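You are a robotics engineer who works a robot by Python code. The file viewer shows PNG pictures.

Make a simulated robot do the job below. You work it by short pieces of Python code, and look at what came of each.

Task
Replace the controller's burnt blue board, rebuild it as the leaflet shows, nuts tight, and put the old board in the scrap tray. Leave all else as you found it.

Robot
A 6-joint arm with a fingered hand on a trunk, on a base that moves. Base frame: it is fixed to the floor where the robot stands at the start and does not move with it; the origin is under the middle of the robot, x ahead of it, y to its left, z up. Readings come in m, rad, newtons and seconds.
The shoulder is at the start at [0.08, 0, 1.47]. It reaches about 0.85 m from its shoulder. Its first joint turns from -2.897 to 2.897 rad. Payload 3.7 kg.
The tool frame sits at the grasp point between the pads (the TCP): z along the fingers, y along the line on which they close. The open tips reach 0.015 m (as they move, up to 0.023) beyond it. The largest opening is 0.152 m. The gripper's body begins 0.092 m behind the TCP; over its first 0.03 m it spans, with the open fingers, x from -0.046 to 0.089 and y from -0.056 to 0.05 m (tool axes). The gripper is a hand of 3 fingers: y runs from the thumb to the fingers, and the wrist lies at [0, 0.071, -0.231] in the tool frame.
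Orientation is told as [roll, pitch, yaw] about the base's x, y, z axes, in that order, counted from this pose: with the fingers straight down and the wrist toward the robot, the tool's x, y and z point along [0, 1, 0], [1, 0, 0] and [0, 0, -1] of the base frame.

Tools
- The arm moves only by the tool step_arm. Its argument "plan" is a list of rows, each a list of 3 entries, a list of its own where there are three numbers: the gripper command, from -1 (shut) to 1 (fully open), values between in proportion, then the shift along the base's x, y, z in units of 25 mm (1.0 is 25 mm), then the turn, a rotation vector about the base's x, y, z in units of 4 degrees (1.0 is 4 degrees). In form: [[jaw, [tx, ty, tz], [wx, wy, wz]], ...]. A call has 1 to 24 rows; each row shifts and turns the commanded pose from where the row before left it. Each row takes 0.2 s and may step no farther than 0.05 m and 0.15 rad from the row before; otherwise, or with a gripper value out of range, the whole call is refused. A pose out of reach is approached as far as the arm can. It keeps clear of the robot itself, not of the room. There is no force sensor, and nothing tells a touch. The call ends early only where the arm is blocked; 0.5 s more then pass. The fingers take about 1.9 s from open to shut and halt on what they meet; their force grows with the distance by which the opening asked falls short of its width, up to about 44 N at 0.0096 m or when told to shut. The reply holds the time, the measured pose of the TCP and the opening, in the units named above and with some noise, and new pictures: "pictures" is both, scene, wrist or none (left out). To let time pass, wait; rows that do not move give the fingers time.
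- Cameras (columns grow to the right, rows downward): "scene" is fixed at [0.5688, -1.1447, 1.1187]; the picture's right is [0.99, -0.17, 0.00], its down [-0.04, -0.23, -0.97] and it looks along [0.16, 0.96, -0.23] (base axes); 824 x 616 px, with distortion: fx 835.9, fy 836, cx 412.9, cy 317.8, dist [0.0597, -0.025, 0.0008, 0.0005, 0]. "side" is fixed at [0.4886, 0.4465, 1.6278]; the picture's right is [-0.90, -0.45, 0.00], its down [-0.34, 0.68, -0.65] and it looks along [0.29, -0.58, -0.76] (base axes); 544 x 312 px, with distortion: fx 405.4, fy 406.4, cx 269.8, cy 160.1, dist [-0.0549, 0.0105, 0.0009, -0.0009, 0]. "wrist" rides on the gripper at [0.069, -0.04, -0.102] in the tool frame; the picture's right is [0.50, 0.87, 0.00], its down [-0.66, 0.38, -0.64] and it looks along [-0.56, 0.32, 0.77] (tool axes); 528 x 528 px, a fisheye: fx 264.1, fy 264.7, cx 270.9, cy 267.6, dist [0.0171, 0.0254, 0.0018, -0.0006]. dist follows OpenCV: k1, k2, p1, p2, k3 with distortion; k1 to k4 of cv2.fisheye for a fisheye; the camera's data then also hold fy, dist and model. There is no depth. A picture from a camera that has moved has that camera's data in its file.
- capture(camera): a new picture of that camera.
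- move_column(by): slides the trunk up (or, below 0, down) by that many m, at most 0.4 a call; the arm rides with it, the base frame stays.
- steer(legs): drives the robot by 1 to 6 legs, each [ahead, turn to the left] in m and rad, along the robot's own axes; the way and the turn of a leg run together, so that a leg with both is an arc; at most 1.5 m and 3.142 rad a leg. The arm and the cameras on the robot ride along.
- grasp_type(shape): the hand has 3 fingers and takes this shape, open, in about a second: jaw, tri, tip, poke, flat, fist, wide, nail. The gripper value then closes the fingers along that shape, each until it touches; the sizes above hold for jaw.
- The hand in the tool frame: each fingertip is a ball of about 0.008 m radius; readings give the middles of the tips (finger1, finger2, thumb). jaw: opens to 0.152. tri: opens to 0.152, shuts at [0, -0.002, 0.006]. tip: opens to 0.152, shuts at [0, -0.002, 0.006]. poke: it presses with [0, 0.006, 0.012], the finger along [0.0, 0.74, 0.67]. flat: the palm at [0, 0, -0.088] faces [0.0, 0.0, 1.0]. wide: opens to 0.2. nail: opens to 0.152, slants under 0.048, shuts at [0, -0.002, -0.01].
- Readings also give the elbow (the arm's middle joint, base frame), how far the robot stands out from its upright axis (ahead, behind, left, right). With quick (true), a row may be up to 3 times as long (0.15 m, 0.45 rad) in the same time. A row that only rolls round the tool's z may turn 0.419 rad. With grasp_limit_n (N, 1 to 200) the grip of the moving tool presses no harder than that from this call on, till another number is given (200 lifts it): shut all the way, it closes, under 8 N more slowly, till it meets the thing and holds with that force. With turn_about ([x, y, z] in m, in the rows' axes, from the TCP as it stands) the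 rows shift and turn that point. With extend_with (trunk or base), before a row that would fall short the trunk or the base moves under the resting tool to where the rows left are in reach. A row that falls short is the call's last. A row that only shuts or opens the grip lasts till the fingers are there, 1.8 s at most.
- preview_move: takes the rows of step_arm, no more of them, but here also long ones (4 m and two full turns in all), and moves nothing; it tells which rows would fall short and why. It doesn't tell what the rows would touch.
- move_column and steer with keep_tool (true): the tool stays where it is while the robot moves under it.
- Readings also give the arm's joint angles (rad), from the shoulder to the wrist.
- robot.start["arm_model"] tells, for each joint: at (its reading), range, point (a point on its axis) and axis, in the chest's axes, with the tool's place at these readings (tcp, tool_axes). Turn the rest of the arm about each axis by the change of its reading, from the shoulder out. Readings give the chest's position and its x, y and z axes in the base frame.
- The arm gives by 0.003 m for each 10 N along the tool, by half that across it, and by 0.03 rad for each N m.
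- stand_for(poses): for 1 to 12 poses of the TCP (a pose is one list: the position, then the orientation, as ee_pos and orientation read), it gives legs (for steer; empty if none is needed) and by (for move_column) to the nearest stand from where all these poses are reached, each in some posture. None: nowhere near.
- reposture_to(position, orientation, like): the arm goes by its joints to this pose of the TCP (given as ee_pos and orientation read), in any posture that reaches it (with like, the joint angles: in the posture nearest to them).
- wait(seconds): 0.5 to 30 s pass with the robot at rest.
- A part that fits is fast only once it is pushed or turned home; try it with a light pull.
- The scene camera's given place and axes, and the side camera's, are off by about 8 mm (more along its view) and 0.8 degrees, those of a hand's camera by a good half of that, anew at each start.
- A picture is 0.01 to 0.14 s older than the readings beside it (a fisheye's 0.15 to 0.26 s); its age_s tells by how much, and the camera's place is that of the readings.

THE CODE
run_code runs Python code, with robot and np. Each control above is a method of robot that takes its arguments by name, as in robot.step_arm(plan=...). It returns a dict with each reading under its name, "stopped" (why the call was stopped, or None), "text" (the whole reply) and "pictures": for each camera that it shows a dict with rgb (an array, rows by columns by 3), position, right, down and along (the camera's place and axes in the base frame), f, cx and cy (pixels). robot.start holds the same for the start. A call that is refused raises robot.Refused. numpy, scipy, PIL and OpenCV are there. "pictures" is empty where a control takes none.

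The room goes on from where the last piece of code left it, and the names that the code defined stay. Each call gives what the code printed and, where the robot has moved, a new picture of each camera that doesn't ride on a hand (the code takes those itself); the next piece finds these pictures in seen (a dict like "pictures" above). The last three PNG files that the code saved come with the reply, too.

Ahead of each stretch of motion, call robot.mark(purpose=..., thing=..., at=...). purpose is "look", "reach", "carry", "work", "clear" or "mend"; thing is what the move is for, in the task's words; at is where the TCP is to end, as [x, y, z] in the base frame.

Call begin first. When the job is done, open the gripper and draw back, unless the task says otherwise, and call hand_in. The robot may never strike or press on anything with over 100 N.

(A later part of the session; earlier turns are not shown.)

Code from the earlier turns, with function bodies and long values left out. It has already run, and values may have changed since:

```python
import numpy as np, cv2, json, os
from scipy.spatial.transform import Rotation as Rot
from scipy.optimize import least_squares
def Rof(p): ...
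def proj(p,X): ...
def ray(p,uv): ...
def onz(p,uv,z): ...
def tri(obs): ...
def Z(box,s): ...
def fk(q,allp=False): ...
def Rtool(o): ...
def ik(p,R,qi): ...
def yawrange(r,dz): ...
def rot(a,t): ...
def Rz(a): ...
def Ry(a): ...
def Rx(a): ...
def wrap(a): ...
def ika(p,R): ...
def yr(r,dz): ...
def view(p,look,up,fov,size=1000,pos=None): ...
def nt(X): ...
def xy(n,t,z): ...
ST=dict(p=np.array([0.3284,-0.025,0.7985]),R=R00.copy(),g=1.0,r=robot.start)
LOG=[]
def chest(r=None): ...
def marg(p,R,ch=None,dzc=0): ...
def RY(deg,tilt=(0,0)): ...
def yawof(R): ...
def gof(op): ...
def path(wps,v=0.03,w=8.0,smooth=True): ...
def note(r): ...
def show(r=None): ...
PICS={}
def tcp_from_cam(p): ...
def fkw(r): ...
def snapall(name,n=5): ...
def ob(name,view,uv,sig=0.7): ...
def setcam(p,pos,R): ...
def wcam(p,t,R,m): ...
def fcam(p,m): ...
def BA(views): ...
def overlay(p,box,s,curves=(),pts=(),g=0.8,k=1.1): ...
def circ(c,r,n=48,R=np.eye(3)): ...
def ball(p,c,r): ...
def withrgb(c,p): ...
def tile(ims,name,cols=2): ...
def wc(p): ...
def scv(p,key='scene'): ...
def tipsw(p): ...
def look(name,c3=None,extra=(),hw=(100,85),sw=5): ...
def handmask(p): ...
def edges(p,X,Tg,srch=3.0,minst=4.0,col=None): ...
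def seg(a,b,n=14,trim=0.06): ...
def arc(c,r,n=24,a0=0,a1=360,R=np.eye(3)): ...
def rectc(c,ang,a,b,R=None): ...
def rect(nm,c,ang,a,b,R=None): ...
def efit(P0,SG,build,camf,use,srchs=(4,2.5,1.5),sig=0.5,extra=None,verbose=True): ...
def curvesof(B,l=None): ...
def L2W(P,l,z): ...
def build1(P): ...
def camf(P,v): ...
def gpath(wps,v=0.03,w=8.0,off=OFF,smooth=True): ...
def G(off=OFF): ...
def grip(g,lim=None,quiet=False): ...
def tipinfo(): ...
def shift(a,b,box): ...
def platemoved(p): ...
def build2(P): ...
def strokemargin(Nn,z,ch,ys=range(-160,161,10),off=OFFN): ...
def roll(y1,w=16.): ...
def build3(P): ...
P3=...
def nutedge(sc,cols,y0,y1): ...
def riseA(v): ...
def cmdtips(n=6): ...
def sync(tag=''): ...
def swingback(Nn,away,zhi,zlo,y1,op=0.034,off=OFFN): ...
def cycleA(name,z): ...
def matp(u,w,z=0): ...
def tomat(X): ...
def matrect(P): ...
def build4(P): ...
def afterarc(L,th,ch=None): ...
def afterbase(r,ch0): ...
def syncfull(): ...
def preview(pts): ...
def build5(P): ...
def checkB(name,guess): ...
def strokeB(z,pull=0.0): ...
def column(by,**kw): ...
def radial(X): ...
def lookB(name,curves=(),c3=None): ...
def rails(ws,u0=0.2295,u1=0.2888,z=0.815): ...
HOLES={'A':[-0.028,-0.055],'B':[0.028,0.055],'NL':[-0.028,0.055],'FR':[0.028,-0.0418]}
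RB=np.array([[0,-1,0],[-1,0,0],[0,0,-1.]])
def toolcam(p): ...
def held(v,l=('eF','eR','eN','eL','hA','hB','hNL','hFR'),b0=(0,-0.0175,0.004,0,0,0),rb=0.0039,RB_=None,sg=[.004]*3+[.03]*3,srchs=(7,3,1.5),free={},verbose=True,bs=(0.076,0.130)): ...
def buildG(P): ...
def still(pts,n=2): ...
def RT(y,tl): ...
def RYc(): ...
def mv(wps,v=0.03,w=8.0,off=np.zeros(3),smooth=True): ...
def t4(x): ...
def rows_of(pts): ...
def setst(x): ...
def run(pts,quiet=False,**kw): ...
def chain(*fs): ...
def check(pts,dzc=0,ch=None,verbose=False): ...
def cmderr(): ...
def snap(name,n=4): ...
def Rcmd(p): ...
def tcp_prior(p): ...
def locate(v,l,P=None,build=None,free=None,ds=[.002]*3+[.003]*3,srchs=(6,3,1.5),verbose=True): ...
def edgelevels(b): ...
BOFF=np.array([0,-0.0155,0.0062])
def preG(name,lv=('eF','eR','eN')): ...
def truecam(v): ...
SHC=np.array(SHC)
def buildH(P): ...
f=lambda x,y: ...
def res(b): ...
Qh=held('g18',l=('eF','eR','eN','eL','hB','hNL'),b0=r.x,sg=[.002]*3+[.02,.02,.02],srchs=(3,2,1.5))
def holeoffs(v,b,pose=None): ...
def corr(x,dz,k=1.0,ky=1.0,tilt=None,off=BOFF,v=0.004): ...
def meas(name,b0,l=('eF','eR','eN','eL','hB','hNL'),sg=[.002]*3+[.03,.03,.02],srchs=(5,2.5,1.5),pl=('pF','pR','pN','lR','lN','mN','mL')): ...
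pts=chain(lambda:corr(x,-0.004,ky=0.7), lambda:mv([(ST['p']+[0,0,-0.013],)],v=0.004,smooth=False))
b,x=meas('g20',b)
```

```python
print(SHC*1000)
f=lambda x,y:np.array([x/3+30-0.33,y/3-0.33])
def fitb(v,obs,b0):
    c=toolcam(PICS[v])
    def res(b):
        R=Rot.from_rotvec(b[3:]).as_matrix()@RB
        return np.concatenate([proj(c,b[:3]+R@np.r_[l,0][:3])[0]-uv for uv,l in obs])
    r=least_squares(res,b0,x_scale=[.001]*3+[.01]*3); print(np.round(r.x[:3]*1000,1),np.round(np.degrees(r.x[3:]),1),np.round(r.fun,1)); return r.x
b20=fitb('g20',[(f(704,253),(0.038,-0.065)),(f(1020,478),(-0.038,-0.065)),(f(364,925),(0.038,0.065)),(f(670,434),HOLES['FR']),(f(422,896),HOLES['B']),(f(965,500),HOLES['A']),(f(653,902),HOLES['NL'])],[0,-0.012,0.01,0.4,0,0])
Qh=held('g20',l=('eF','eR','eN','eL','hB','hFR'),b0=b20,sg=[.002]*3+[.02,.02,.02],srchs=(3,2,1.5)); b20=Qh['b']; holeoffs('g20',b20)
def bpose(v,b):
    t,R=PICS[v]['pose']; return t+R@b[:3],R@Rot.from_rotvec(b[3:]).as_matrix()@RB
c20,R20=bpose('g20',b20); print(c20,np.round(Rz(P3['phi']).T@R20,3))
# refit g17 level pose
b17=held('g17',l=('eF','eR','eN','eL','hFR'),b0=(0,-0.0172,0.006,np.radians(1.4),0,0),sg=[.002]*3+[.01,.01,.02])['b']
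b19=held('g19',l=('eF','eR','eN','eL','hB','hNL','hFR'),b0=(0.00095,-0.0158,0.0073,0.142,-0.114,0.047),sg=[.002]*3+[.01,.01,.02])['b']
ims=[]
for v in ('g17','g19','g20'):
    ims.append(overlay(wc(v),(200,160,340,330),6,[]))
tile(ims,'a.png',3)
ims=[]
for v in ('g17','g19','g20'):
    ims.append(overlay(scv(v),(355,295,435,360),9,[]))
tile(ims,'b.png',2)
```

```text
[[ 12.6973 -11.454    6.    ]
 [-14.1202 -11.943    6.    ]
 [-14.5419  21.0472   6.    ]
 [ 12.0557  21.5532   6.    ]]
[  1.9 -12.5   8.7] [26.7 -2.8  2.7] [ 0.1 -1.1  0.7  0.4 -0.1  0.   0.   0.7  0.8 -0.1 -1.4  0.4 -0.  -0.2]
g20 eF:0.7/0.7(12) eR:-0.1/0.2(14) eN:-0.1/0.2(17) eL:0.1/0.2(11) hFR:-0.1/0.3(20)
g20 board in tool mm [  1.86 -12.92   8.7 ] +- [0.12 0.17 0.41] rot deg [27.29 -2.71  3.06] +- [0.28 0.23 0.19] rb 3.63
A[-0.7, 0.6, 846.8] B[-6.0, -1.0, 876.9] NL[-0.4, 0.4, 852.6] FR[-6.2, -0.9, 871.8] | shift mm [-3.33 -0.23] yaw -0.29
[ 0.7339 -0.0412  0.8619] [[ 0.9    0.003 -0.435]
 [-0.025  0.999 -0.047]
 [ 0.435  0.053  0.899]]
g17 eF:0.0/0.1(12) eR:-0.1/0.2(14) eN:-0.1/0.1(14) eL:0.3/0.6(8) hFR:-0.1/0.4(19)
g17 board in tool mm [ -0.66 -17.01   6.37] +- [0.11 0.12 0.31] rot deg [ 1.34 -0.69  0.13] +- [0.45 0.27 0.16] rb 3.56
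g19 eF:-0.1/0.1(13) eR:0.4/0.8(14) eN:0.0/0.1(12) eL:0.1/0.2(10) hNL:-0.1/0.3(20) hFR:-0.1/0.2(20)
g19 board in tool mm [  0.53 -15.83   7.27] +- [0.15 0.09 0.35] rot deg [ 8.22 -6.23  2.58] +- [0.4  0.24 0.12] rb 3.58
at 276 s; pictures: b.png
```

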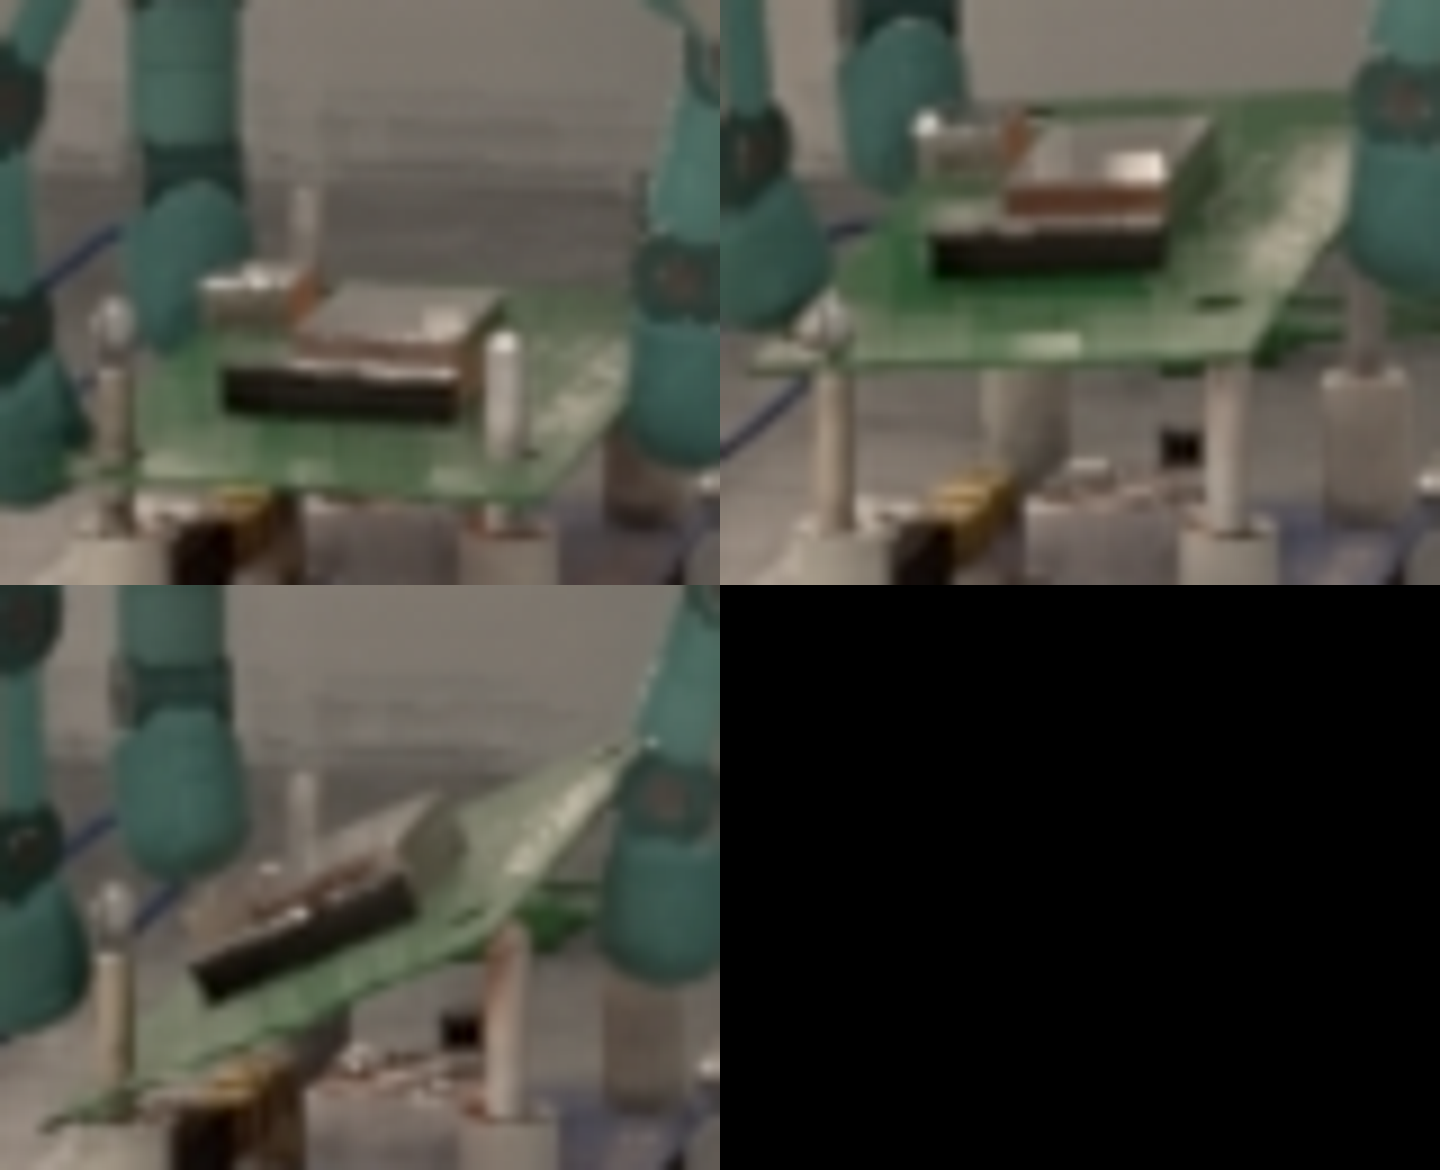

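```python
BP={'g17':b17,'g19':b19,'g20':b20}
def boxc(c,R,bx):
    x0,x1,y0,y1,h=bx; T=[c+R@[x,y,h] for x,y in((x1,y0),(x1,y1),(x0,y1),(x0,y0))]; Bo=[c+R@[x,y,0] for x,y in((x1,y0),(x1,y1),(x0,y1),(x0,y0))]
    return T,Bo
def boxcurves(c,R,bx):
    T,Bo=boxc(c,R,bx); return [np.array(T+T[:1]),(np.array(Bo+Bo[:1]),(255,0,255))]
def fitbox(obs,x0):
    def res(bx):
        o=[]
        for v,cam,idx,top,uv in obs:
            c,R=bpose(v,BP[v]); T,Bo=boxc(c,R,bx); o.append(proj(truecam(v) if cam=='w' else scv(v),(T if top else Bo)[idx])[0]-uv)
        return np.concatenate(o)
    r=least_squares(res,x0,x_scale=0.001); print(np.round(r.x*1000,1),np.round(r.fun,1)); return r.x
f=lambda x,y:np.array([x/3+30-0.33,y/3-0.33])
# corner index: 0 FR,1 FL,2 NL,3 NR
SH_=fitbox([('g19','w',0,1,f(632,627)),('g19','w',1,1,f(546,785)),('g19','w',2,1,f(683,830)),('g19','w',3,1,f(771,693)),
 ('g20','w',0,1,f(682,655)),('g20','w',1,1,f(588,805)),('g20','w',2,1,f(707,818)),('g20','w',3,1,f(802,683)),('g20','w',0,0,f(663,618))],[-.014,.012,-.012,.021,.007])
HD_=fitbox([('g20','w',0,0,f(694,543)),('g20','w',0,1,f(708,568)),('g20','w',1,1,f(695,598)),('g20','w',3,1,f(868,628)),('g20','w',2,1,f(853,648)),('g20','w',1,0,f(678,570)),
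 ('g19','w',0,0,f(659,528)),('g19','w',1,1,f(645,567)),('g19','w',2,1,f(838,665)),('g19','w',3,1,f(851,643))],[-.024,.014,-.026,-.02,.007])
CN_=fitbox([('g19','w',1,1,f(668,920)),('g19','w',2,1,f(723,938)),('g19','w',3,1,f(760,893)),('g19','w',0,1,f(698,873)),('g19','w',0,0,f(697,855)),('g20','w',3,1,f(765,842)),('g20','w',1,1,f(690,903))],[-.036,-.024,.025,.04,.007])
ims=[]
for v in ('g19','g20'):
    c,R=bpose(v,BP[v]); cv_=sum([boxcurves(c,R,bx) for bx in (SH_,HD_,CN_)],[])
    ims.append(overlay(truecam(v),(200,160,340,330),5,cv_))
tile(ims,'a.png',2)
ims=[]
for v in ('g17','g20'):
    c,R=bpose(v,BP[v]); cv_=sum([boxcurves(c,R,bx) for bx in (SH_,HD_,CN_)],[])+[np.array(rectc(c,0,0.076,0.13,R)*2)]
    ims.append(overlay(scv(v),(355,295,435,360),9,cv_))
tile(ims,'b.png',2)
```

```text
[-12.6  13.2 -15.4  16.1  10.3] [ 1.5  0.6  0.  -0.3 -1.5  0.6  1.9  0.5  0.4 -0.  -0.2 -1.  -1.  -1.4 -0.3  1.3 -1.8 -1.1]
[-20.5  15.3 -28.4 -23.7   7.3] [-1.2  0.1  0.8  0.4 -0.6 -1.  -0.7  0.2 -1.   0.3 -1.2 -0.5  0.5 -0.4  1.7  0.6  0.   0.   1.1  0. ]
[-37.3 -24.   25.3  39.7   8.5] [-0.3  1.8 -0.4  1.  -0.1  0.9  2.   1.5 -0.  -2.2 -0.2  1.2 -2.3 -5.4]
at 276 s; pictures: a.png, b.png
```

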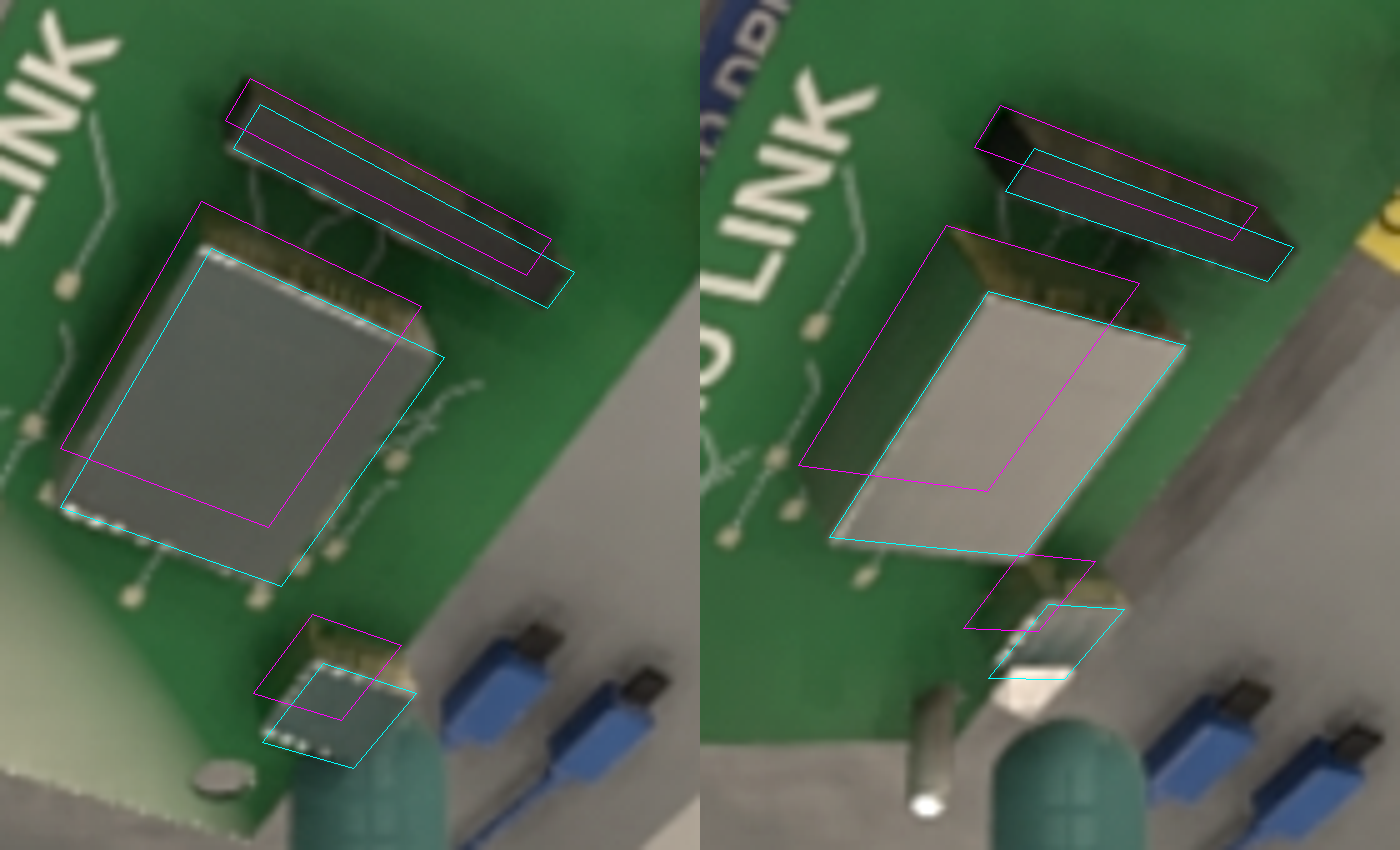

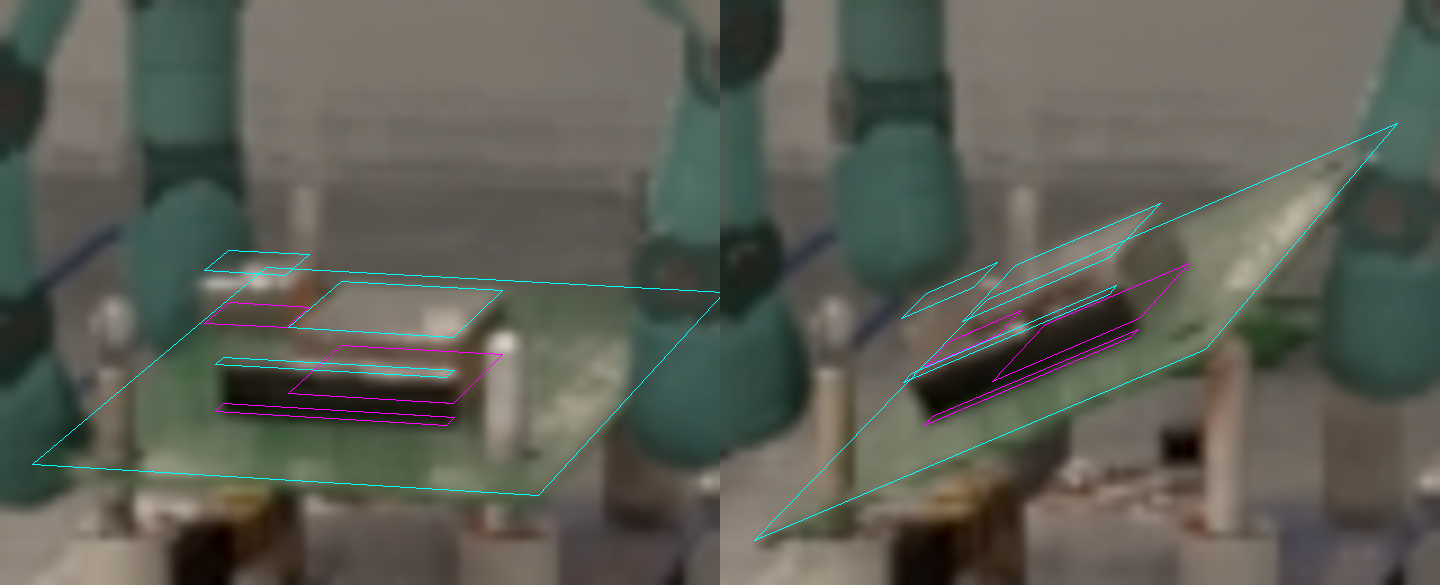

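```python
ims=[]
for v in ('g20','g17','g14','c2'):
    p=PICS[v]
    if 'scene' not in p: print(v,'no scene'); continue
    t,R=p.get('pose',tcp_prior(p)); tips=t+np.array(p['r']['fingertips'])@R.T; s=scv(p); u=proj(s,t)[0].astype(int)
    print(v,p['r']['clock'],np.round(np.array(p['r']['fingertips'])*1000,1).tolist())
    ims.append(overlay(s,(u[0]-42,u[1]-30,u[0]+62,u[1]+26),7,[ball(s,t_,0.008) for t_ in tips]))
tile(ims,'a.png',2)
ims=[]
for v in ('b0','b2','m4','a5'):
    p=PICS[v]
    if 'scene' not in p: print(v,'no scene'); continue
    t,R=p.get('pose',tcp_prior(p)); tips=t+np.array(p['r']['fingertips'])@R.T; s=scv(p); u=proj(s,t)[0].astype(int)
    print(v,p['r']['clock'],p['cmd'][1],np.round(np.array(p['r']['fingertips'])*1000,1).tolist())
    ims.append(overlay(s,(u[0]-40,u[1]-35,u[0]+40,u[1]+25),9,[ball(s,t_,0.008) for t_ in tips]))
tile(ims,'b.png',2)
```

```text
g20 275.8 [[47.5, 27.9, 6.4], [-48.1, 28.4, 5.8], [-0.2, -55.5, 5.7]]
g17 269.0 [[45.3, 26.0, 6.5], [-45.7, 25.9, 6.7], [0.4, -61.5, 6.3]]
g14 265.8 [[58.7, 34.3, 5.9], [-58.6, 34.7, 6.6], [0.0, -67.9, 5.9]]
c2 224.6 [[41.4, 24.1, 6.1], [-39.0, 23.1, 6.2], [0.1, -59.1, 5.9]]
b0 127.3 -158.9353771613511 [[23.2, 14.2, 6.2], [-23.1, 12.5, 5.9], [-0.5, -27.0, 5.6]]
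b2 140.2 173.0 [[14.2, 8.1, 4.4], [-14.8, 7.9, 4.7], [-0.9, -17.5, 4.8]]
m4 217.4 100.0 [[23.4, 11.9, 6.3], [-22.8, 13.2, 6.2], [-0.1, -27.1, 6.0]]
a5 18.0 -55.0 [[10.6, 6.5, 3.7], [-8.3, 5.0, 3.4], [-0.8, -19.5, 4.0]]
at 276 s; pictures: a.png, b.png
```

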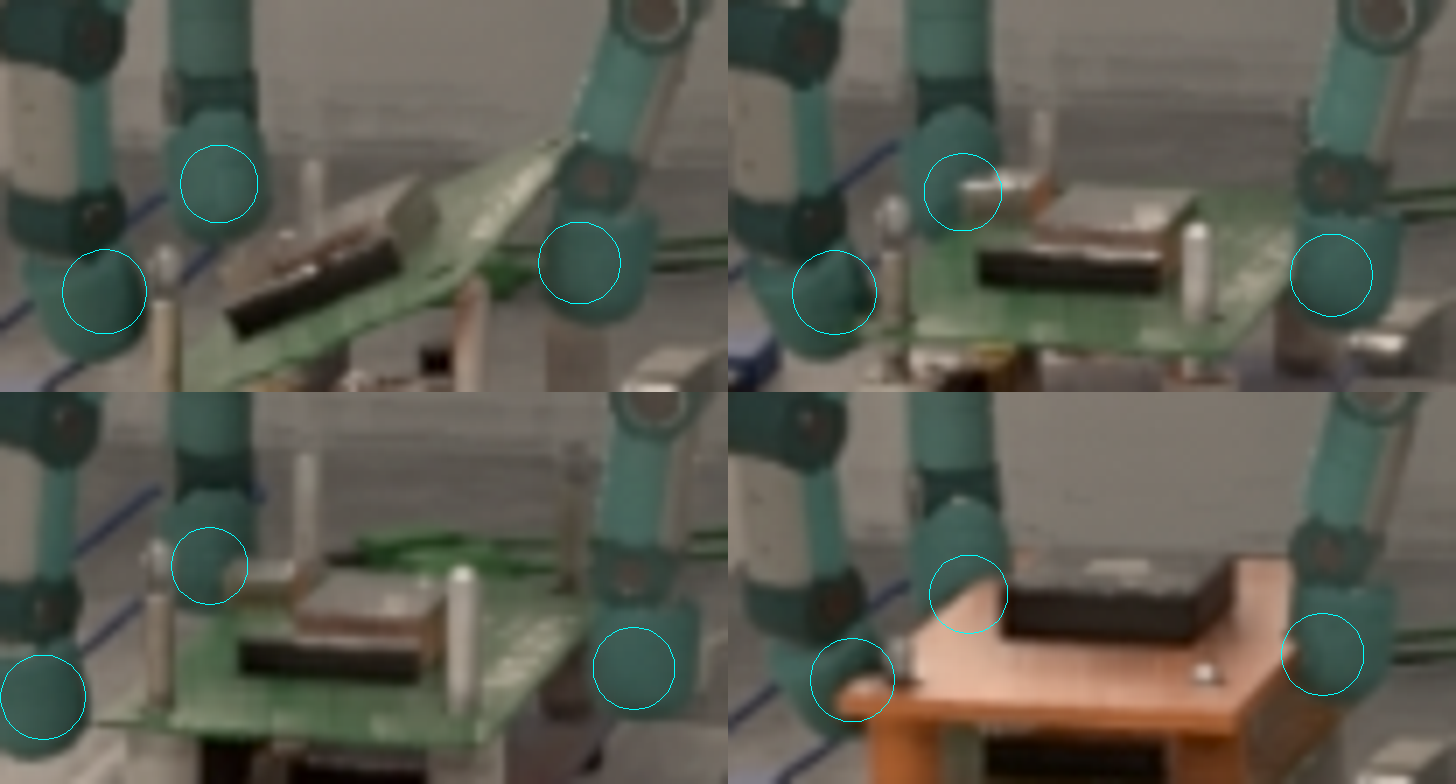

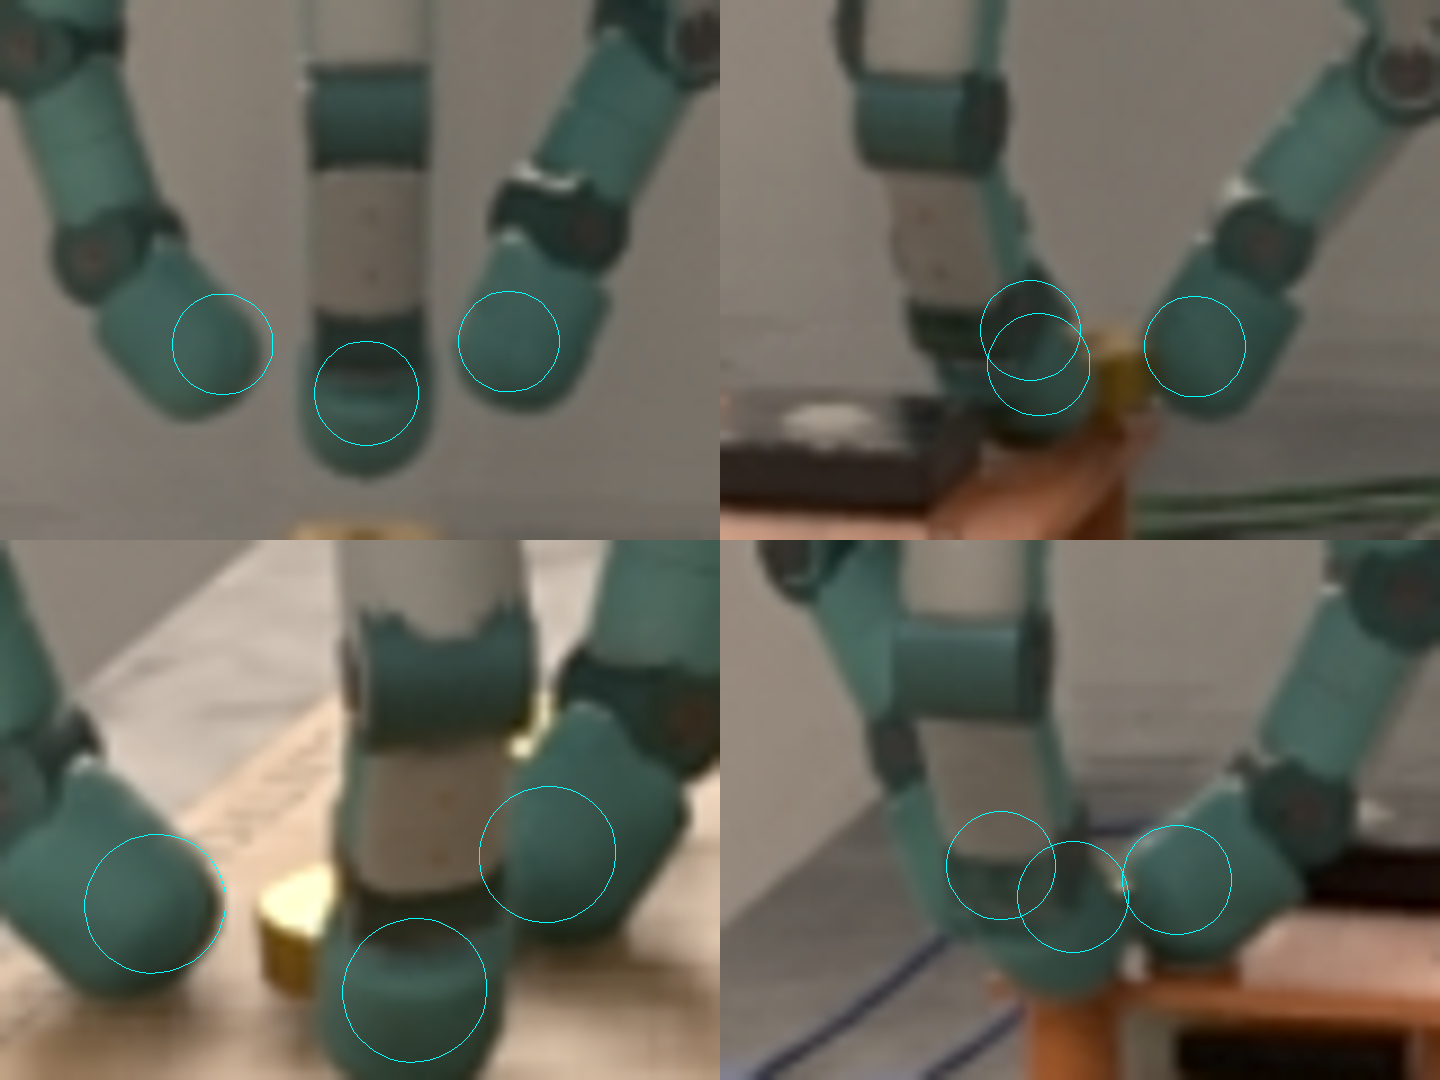

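```python
def RT(y,tl):
    if np.ndim(tl)==0: return RY(y)@Rx(-np.radians(tl))
    return Rot.from_rotvec(np.radians(tl)).as_matrix()@RY(y)
def setst(x): p,y,g,tl=t4(x); ST['p'],ST['yaw'],ST['g'],ST['tilt']=np.array(p),float(y),float(g),np.array(tl,float)
ST['tilt']=RY(ST['yaw'])@np.array([-ST['tilt'],0,0])
L0=np.zeros(3)
def mv(wps,v=0.03,w=8.0,off=np.zeros(3),smooth=True,rnd=0,gv=1e9):
    "waypoints (pos of tool point 'off', yaw, grip, lean vector deg, speed); None keeps"
    P=[np.r_[ST['p']+RYc()@off,ST['yaw'],ST['g'],ST['tilt']]]; V=[]
    for wp in wps:
        wp=list(wp)+[None]*(5-len(wp)); q=P[-1].copy()
        if wp[0] is not None: q[:3]=wp[0]
        if wp[1] is not None: q[3]=wp[1]
        if wp[2] is not None: q[4]=wp[2]
        if wp[3] is not None: q[5:]=wp[3]
        P.append(q); V.append(v if wp[4] is None else wp[4])
    P=np.array(P); d=np.diff(P,axis=0)
    c=np.maximum.reduce([np.linalg.norm(d[:,:3],axis=1)/np.array(V),np.linalg.norm(d[:,5:]+d[:,3:4]*[0,0,1],axis=1)/w,np.abs(d[:,4])/gv,1e-6+0*d[:,0]]); s=np.r_[0,np.cumsum(c)]
    n=max(int(np.ceil(s[-1]-1e-6)),1)
    if smooth and n>=3: k=np.ones(n+1); k[0]=0.55; k[-1]=0.45; u=np.cumsum(k)/k.sum()*s[-1]
    else: u=np.arange(1,n+1)/n*s[-1]
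    F=lambda u:np.stack([np.interp(u,s,P[:,i]) for i in range(8)],1)
    if rnd:
        h=np.minimum(rnd,np.minimum(u,s[-1]-u)); Q=np.mean([F(u+a*h) for a in np.linspace(-1,1,9)],0)
    else: Q=F(u)
    return [(q[:3]-RT(q[3],q[5:])@off,q[3],q[4],q[5:].copy()) for q in Q]
def leanof(Rb):
    "split a board rotation into lean (deg rotvec) and heading (deg)"
    n=Rb[:,2]; ax=np.cross([0,0,1],n); a=np.arcsin(np.linalg.norm(ax)); lv=ax/(np.linalg.norm(ax)+1e-12)*a
    Rr=Rot.from_rotvec(-lv).as_matrix()@Rb; return np.degrees(lv),np.degrees(np.arctan2(Rr[1,0],Rr[0,0]))
lv,hd=leanof(R20); print(lv,hd)
YS=146.0   # hand yaw relative to the board's x axis for the shield pinch
pre=c20+R20@[0,0.0015,0.040]
p0=ST['p'].copy()
pts=mv([(p0+[0,0,0.004],None,gof(0.104),None,0.004),(p0+[0,0,0.038],None,gof(0.104),None,0.015),(pre+[0,0,0.012],hd+YS+8,gof(0.055),lv*0.8,0.01),(pre,hd+YS,gof(0.041),lv,0.008)],w=6,rnd=0.8,gv=0.12)
print(len(pts),check(pts)); print(preview(pts))
# clearance of fingertips from the board plane and stud tips on the way
def tipsof(p,y,g,tl):
    r=(g+1)/2*0.152/2+0.008; return p+np.array([[r*.866,r*.5,.006],[-r*.866,r*.5,.006],[0,-r,.006]])@RT(y,tl).T
STUDS=np.array([L2W(P3,HOLES[k],z) for k,z in(('A',.878),('B',.878),('NL',.873),('FR',.873))])
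for x_ in pts:
    T=tipsof(*x_); L=(T-c20)@R20
    print(np.round(L*1000).astype(int).tolist(),round(np.min(np.linalg.norm(T[:,None]-STUDS[None],axis=2))*1000))
```

```text
[ -7.3616 -24.8992   0.    ] -23.429071620260093
13 0.252
every row is in reach
[[-32, -49, 22], [-38, 50, 20], [41, 4, -18]] 20
[[-29, -51, 30], [-36, 52, 27], [47, 4, -12]] 16
[[-24, -51, 42], [-30, 53, 39], [53, 5, -1]] 18
[[-20, -49, 52], [-25, 53, 48], [57, 5, 10]] 25
[[-20, -45, 55], [-20, 53, 50], [57, 2, 18]] 29
[[-23, -40, 54], [-16, 51, 47], [55, -2, 23]] 30
[[-24, -35, 53], [-11, 49, 46], [52, -6, 28]] 29
[[-25, -30, 52], [-7, 46, 45], [48, -9, 32]] 30
[[-26, -25, 50], [-3, 43, 44], [44, -11, 36]] 33
[[-25, -21, 49], [0, 40, 44], [40, -13, 40]] 36
[[-25, -17, 45], [2, 36, 42], [34, -14, 40]] 37
[[-26, -13, 37], [2, 32, 37], [27, -14, 36]] 37
[[-26, -11, 34], [2, 30, 34], [24, -14, 34]] 37
at 276 s; pictures: scene, side
```

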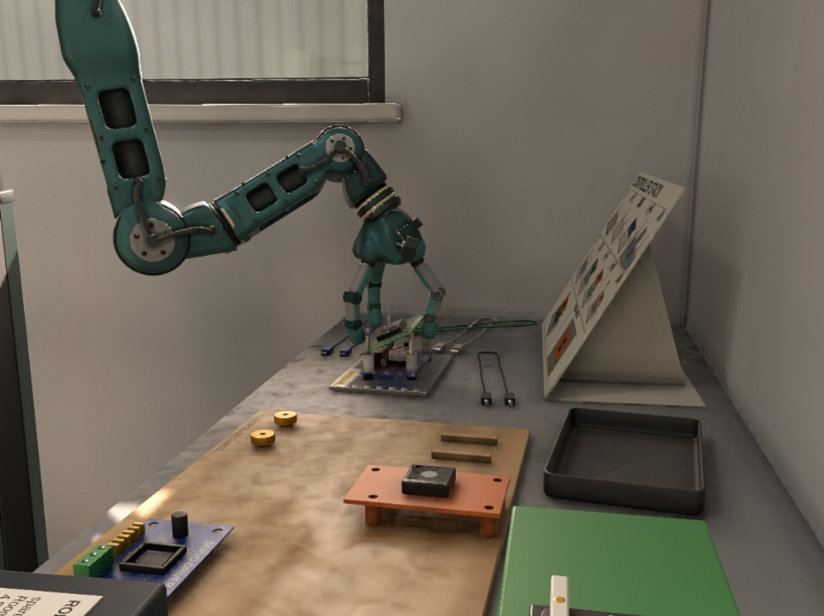

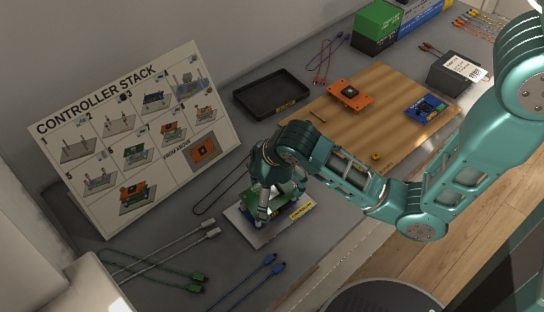

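```python
robot.mark(purpose='mend',thing='green board',at=[float(a) for a in c20+R20@[0,0.0015,0.0165]])
pts=[(ST['p'].copy(),ST['yaw'],gof(0.104),ST['tilt'].copy())]+pts[1:]
run(still(pts,3)); sync('pre')
def boardin(v,c,Rb,l=('eF','eR','eN','eL','hFR','hB'),sg=[.003]*3+[.02]*3,srchs=(6,3,1.5),boxes=(),zs=None):
    "board pose in the tool from the prior world pose c,Rb"
    t,R=PICS[v].get('pose') or tcp_prior(PICS[v]); RBt=R.T@Rb
    Q=held(v,l=l,b0=(*(R.T@(c-t)),0,0,0),RB_=RBt,sg=sg,srchs=srchs)
    return Q['b'][:3],Rot.from_rotvec(Q['b'][3:]).as_matrix()@RBt
SHC=np.array([[.013,-.016,.010],[-.013,-.016,.010],[-.013,.016,.010],[.013,.016,.010]])
p=snapall('g21'); lookB('g21')
bt,Rt=boardin('g21',c20,R20,l=('eF','eR','eN','eL','hFR','hB','sh0','sh1','sh2','sh3'))
print('TCP in board',np.round(-Rt.T@bt*1000,1),'tips',np.round((np.array(ST['r']['fingertips'])-bt)@Rt*1000,1).tolist())
tc=toolcam(p); overlay(tc,(100,60,460,400),3,sum([boxcurves(bt,Rt,bx) for bx in ([-.013,.013,-.016,.016,.01],HD_)],[])+[np.array(rectc(bt,0,0.076,0.13,Rt)*2)]).save('a.png')
```

```text
t 279.4 cmd [ 0.7177 -0.0349  0.8979] 122.6 | d(mm) [0.9 1.5 1.4] ori [-17.2  19.7 120. ] open 0.041 stop None chest z 1.3401
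g21 eF:-0.1/0.2(13) eR:0.5/0.5(14) eN:-0.0/0.3(13) eL:-0.9/0.9(5) hFR:-0.2/0.3(20) hB:0.4/0.4(20) sh0:0.2/0.3(10) sh1:0.2/0.2(10) sh2:-0.2/0.3(10) sh3:-0.7/0.7(10)
g21 board in tool mm [ 0.81 -2.2  40.74] +- [0.16 0.11 0.31] rot deg [-1.91  0.79 -0.01] +- [0.47 0.3  0.15] rb 3.75
TCP in board [-2.8  2.4 40.6] tips [[-27.4, -9.3, 34.6], [-1.5, 31.4, 34.4], [21.2, -14.6, 35.6]]
at 279 s; pictures: scene, side, b.png, a.png
```

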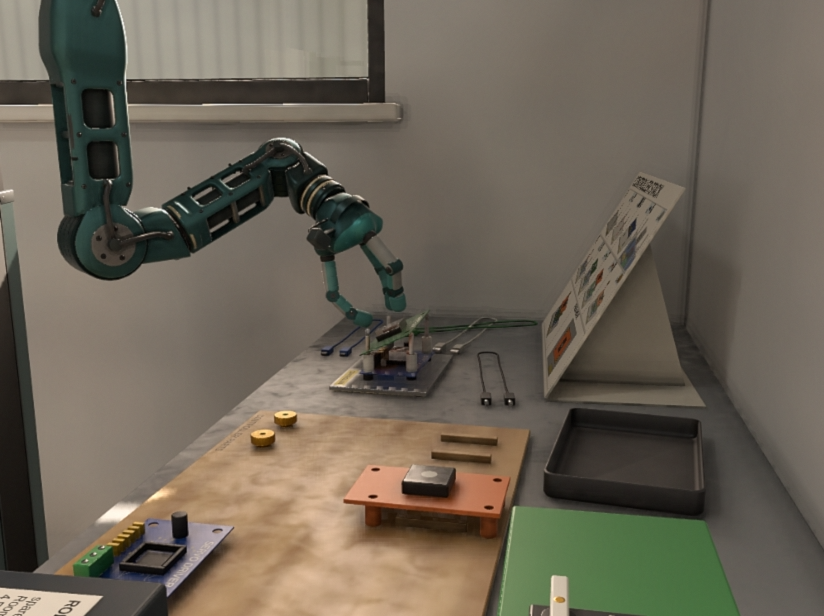

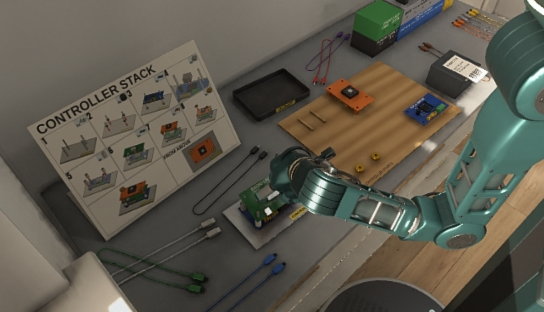

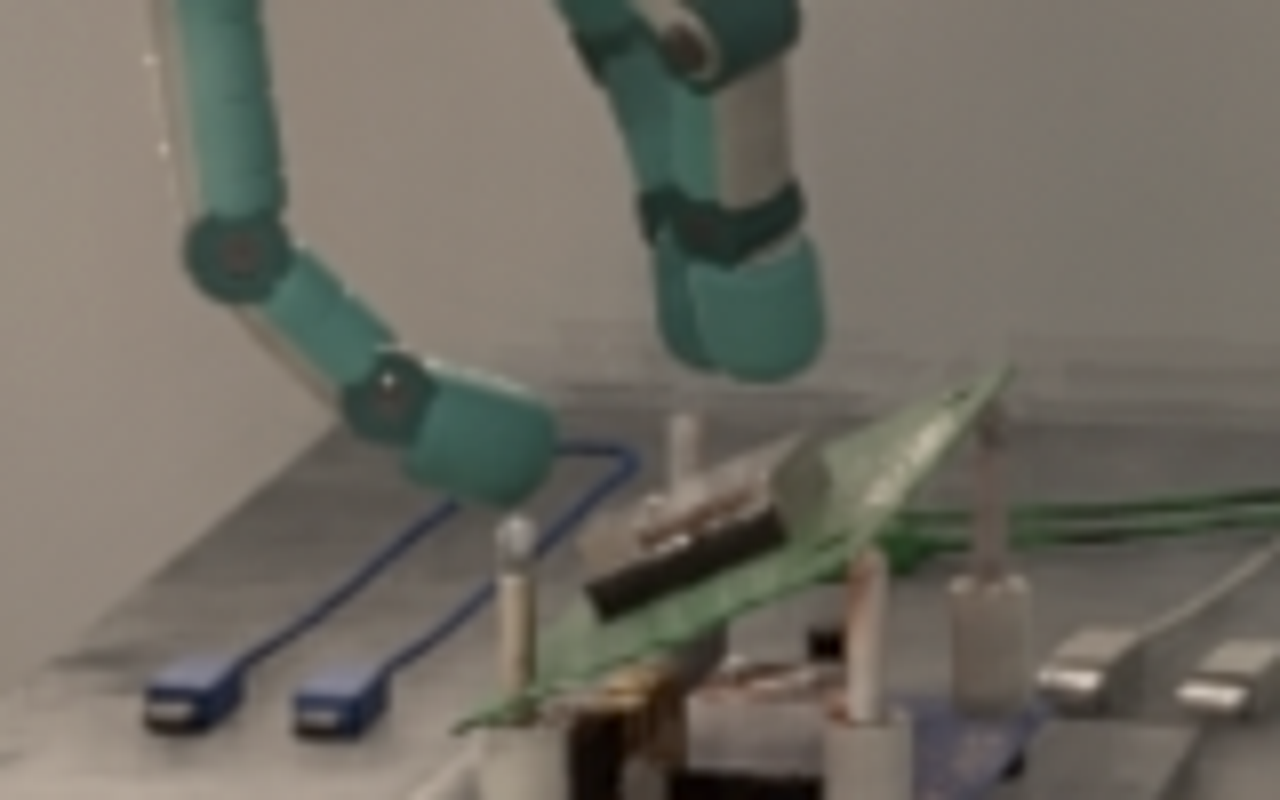

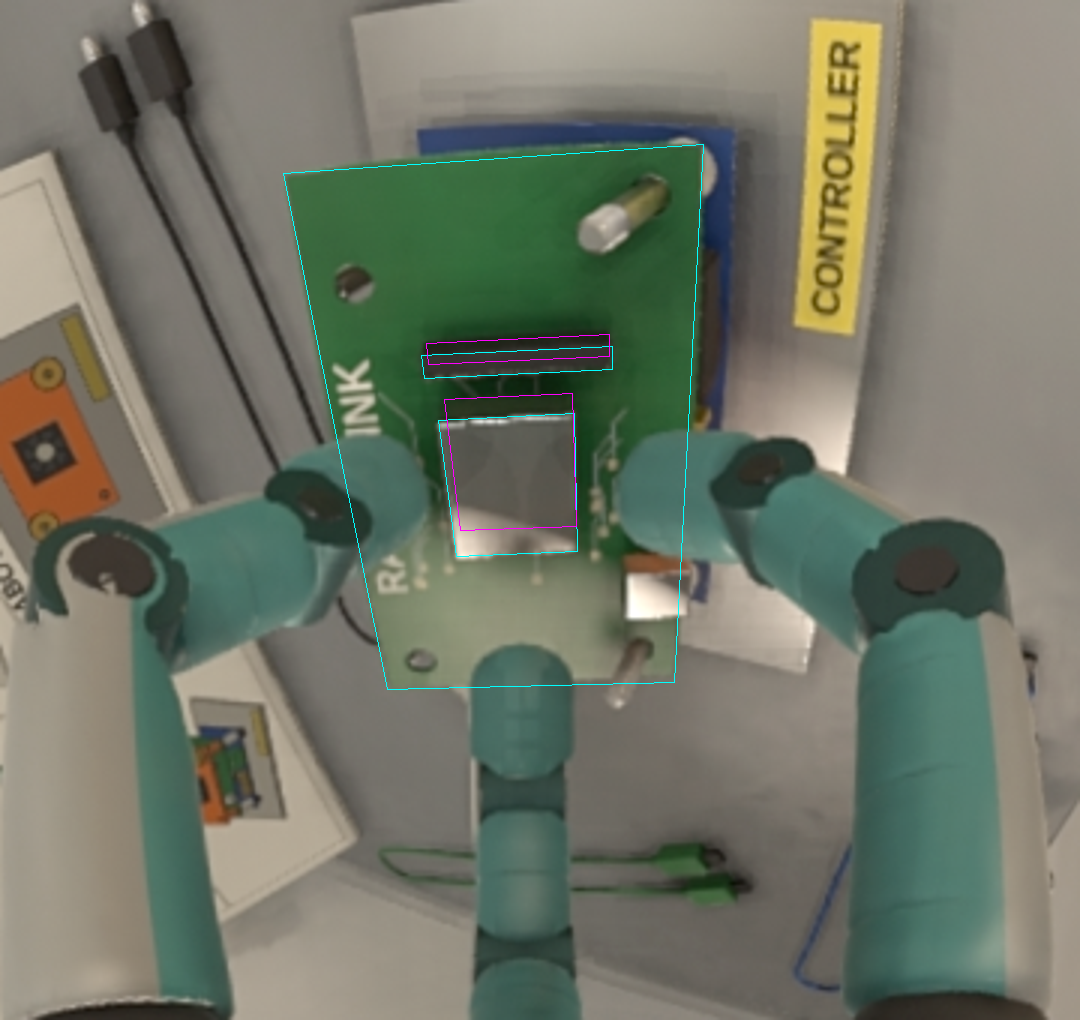

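```python
def decomp(R,y0):
    "R -> (yaw near y0, lean)"
    n=-R[:,2]; ax=np.cross([0,0,1],n); lv=ax/(np.linalg.norm(ax)+1e-12)*np.arcsin(np.linalg.norm(ax))
    y=yawof(Rot.from_rotvec(-lv).as_matrix()@R); return y0+np.degrees(wrap(np.radians(y-y0))),np.degrees(lv)
Rn=RYc()@Rot.from_rotvec(np.radians([-1.9,0.8,0])*0.5).as_matrix(); yn,ln=decomp(Rn,ST['yaw'])
tgt=ST['p']+RYc()@(bt+Rt@[0,0.0015,0])-Rn@[0,0,0.0165]
pts=mv([(tgt-Rn@[0,0,0.012],yn,None,ln,0.008),(tgt,None,None,None,0.005)]); run(still(pts,3))
p=snapall('g22'); lookB('g22')
def shieldpic(v,c,Rb,l=('eF','eR','eN','eL','hFR','hB','sh0','sh2','sh3'),**kw):
    bt,Rt=boardin(v,c,Rb,l=l,**kw); p=PICS[v]
    print('TCP in board',np.round(-Rt.T@bt*1000,1),'tips',np.round((np.array(p['r']['fingertips'])-bt)@Rt*1000,1).tolist())
    overlay(toolcam(p),(100,40,460,400),3,sum([boxcurves(bt,Rt,bx) for bx in ([-.013,.013,-.016,.016,.01],)],[])+[np.array(rectc(bt,0,0.076,0.13,Rt)*2)]).save('a.png')
    return bt,Rt
bt,Rt=shieldpic('g22',c20,R20)
```

```text
t 281.1 cmd [ 0.729  -0.0389  0.8768] 122.6 | d(mm) [-0.3 -0.4  0.9] ori [-16.8  18.5 120. ] open 0.041 stop None chest z 1.3401
g22 eF:-0.3/0.3(14) eR:0.2/0.4(14) eN:-0.4/0.6(14) eL:-0.9/0.9(2) hFR:0.0/0.3(20) hB:-0.0/0.2(17) sh0:0.4/0.4(10) sh2:-0.3/0.3(10) sh3:-0.9/0.9(10)
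g22 board in tool mm [ 1.52 -0.45 16.47] +- [0.16 0.1  0.25] rot deg [-1.45  0.4   0.03] +- [0.54 0.29 0.13] rb 3.72
TCP in board [ 0.4  1.7 16.5] tips [[-24.4, -9.9, 11.1], [1.6, 30.7, 10.2], [24.2, -15.3, 10.7]]
at 281 s; pictures: scene, side, b.png, a.png
```

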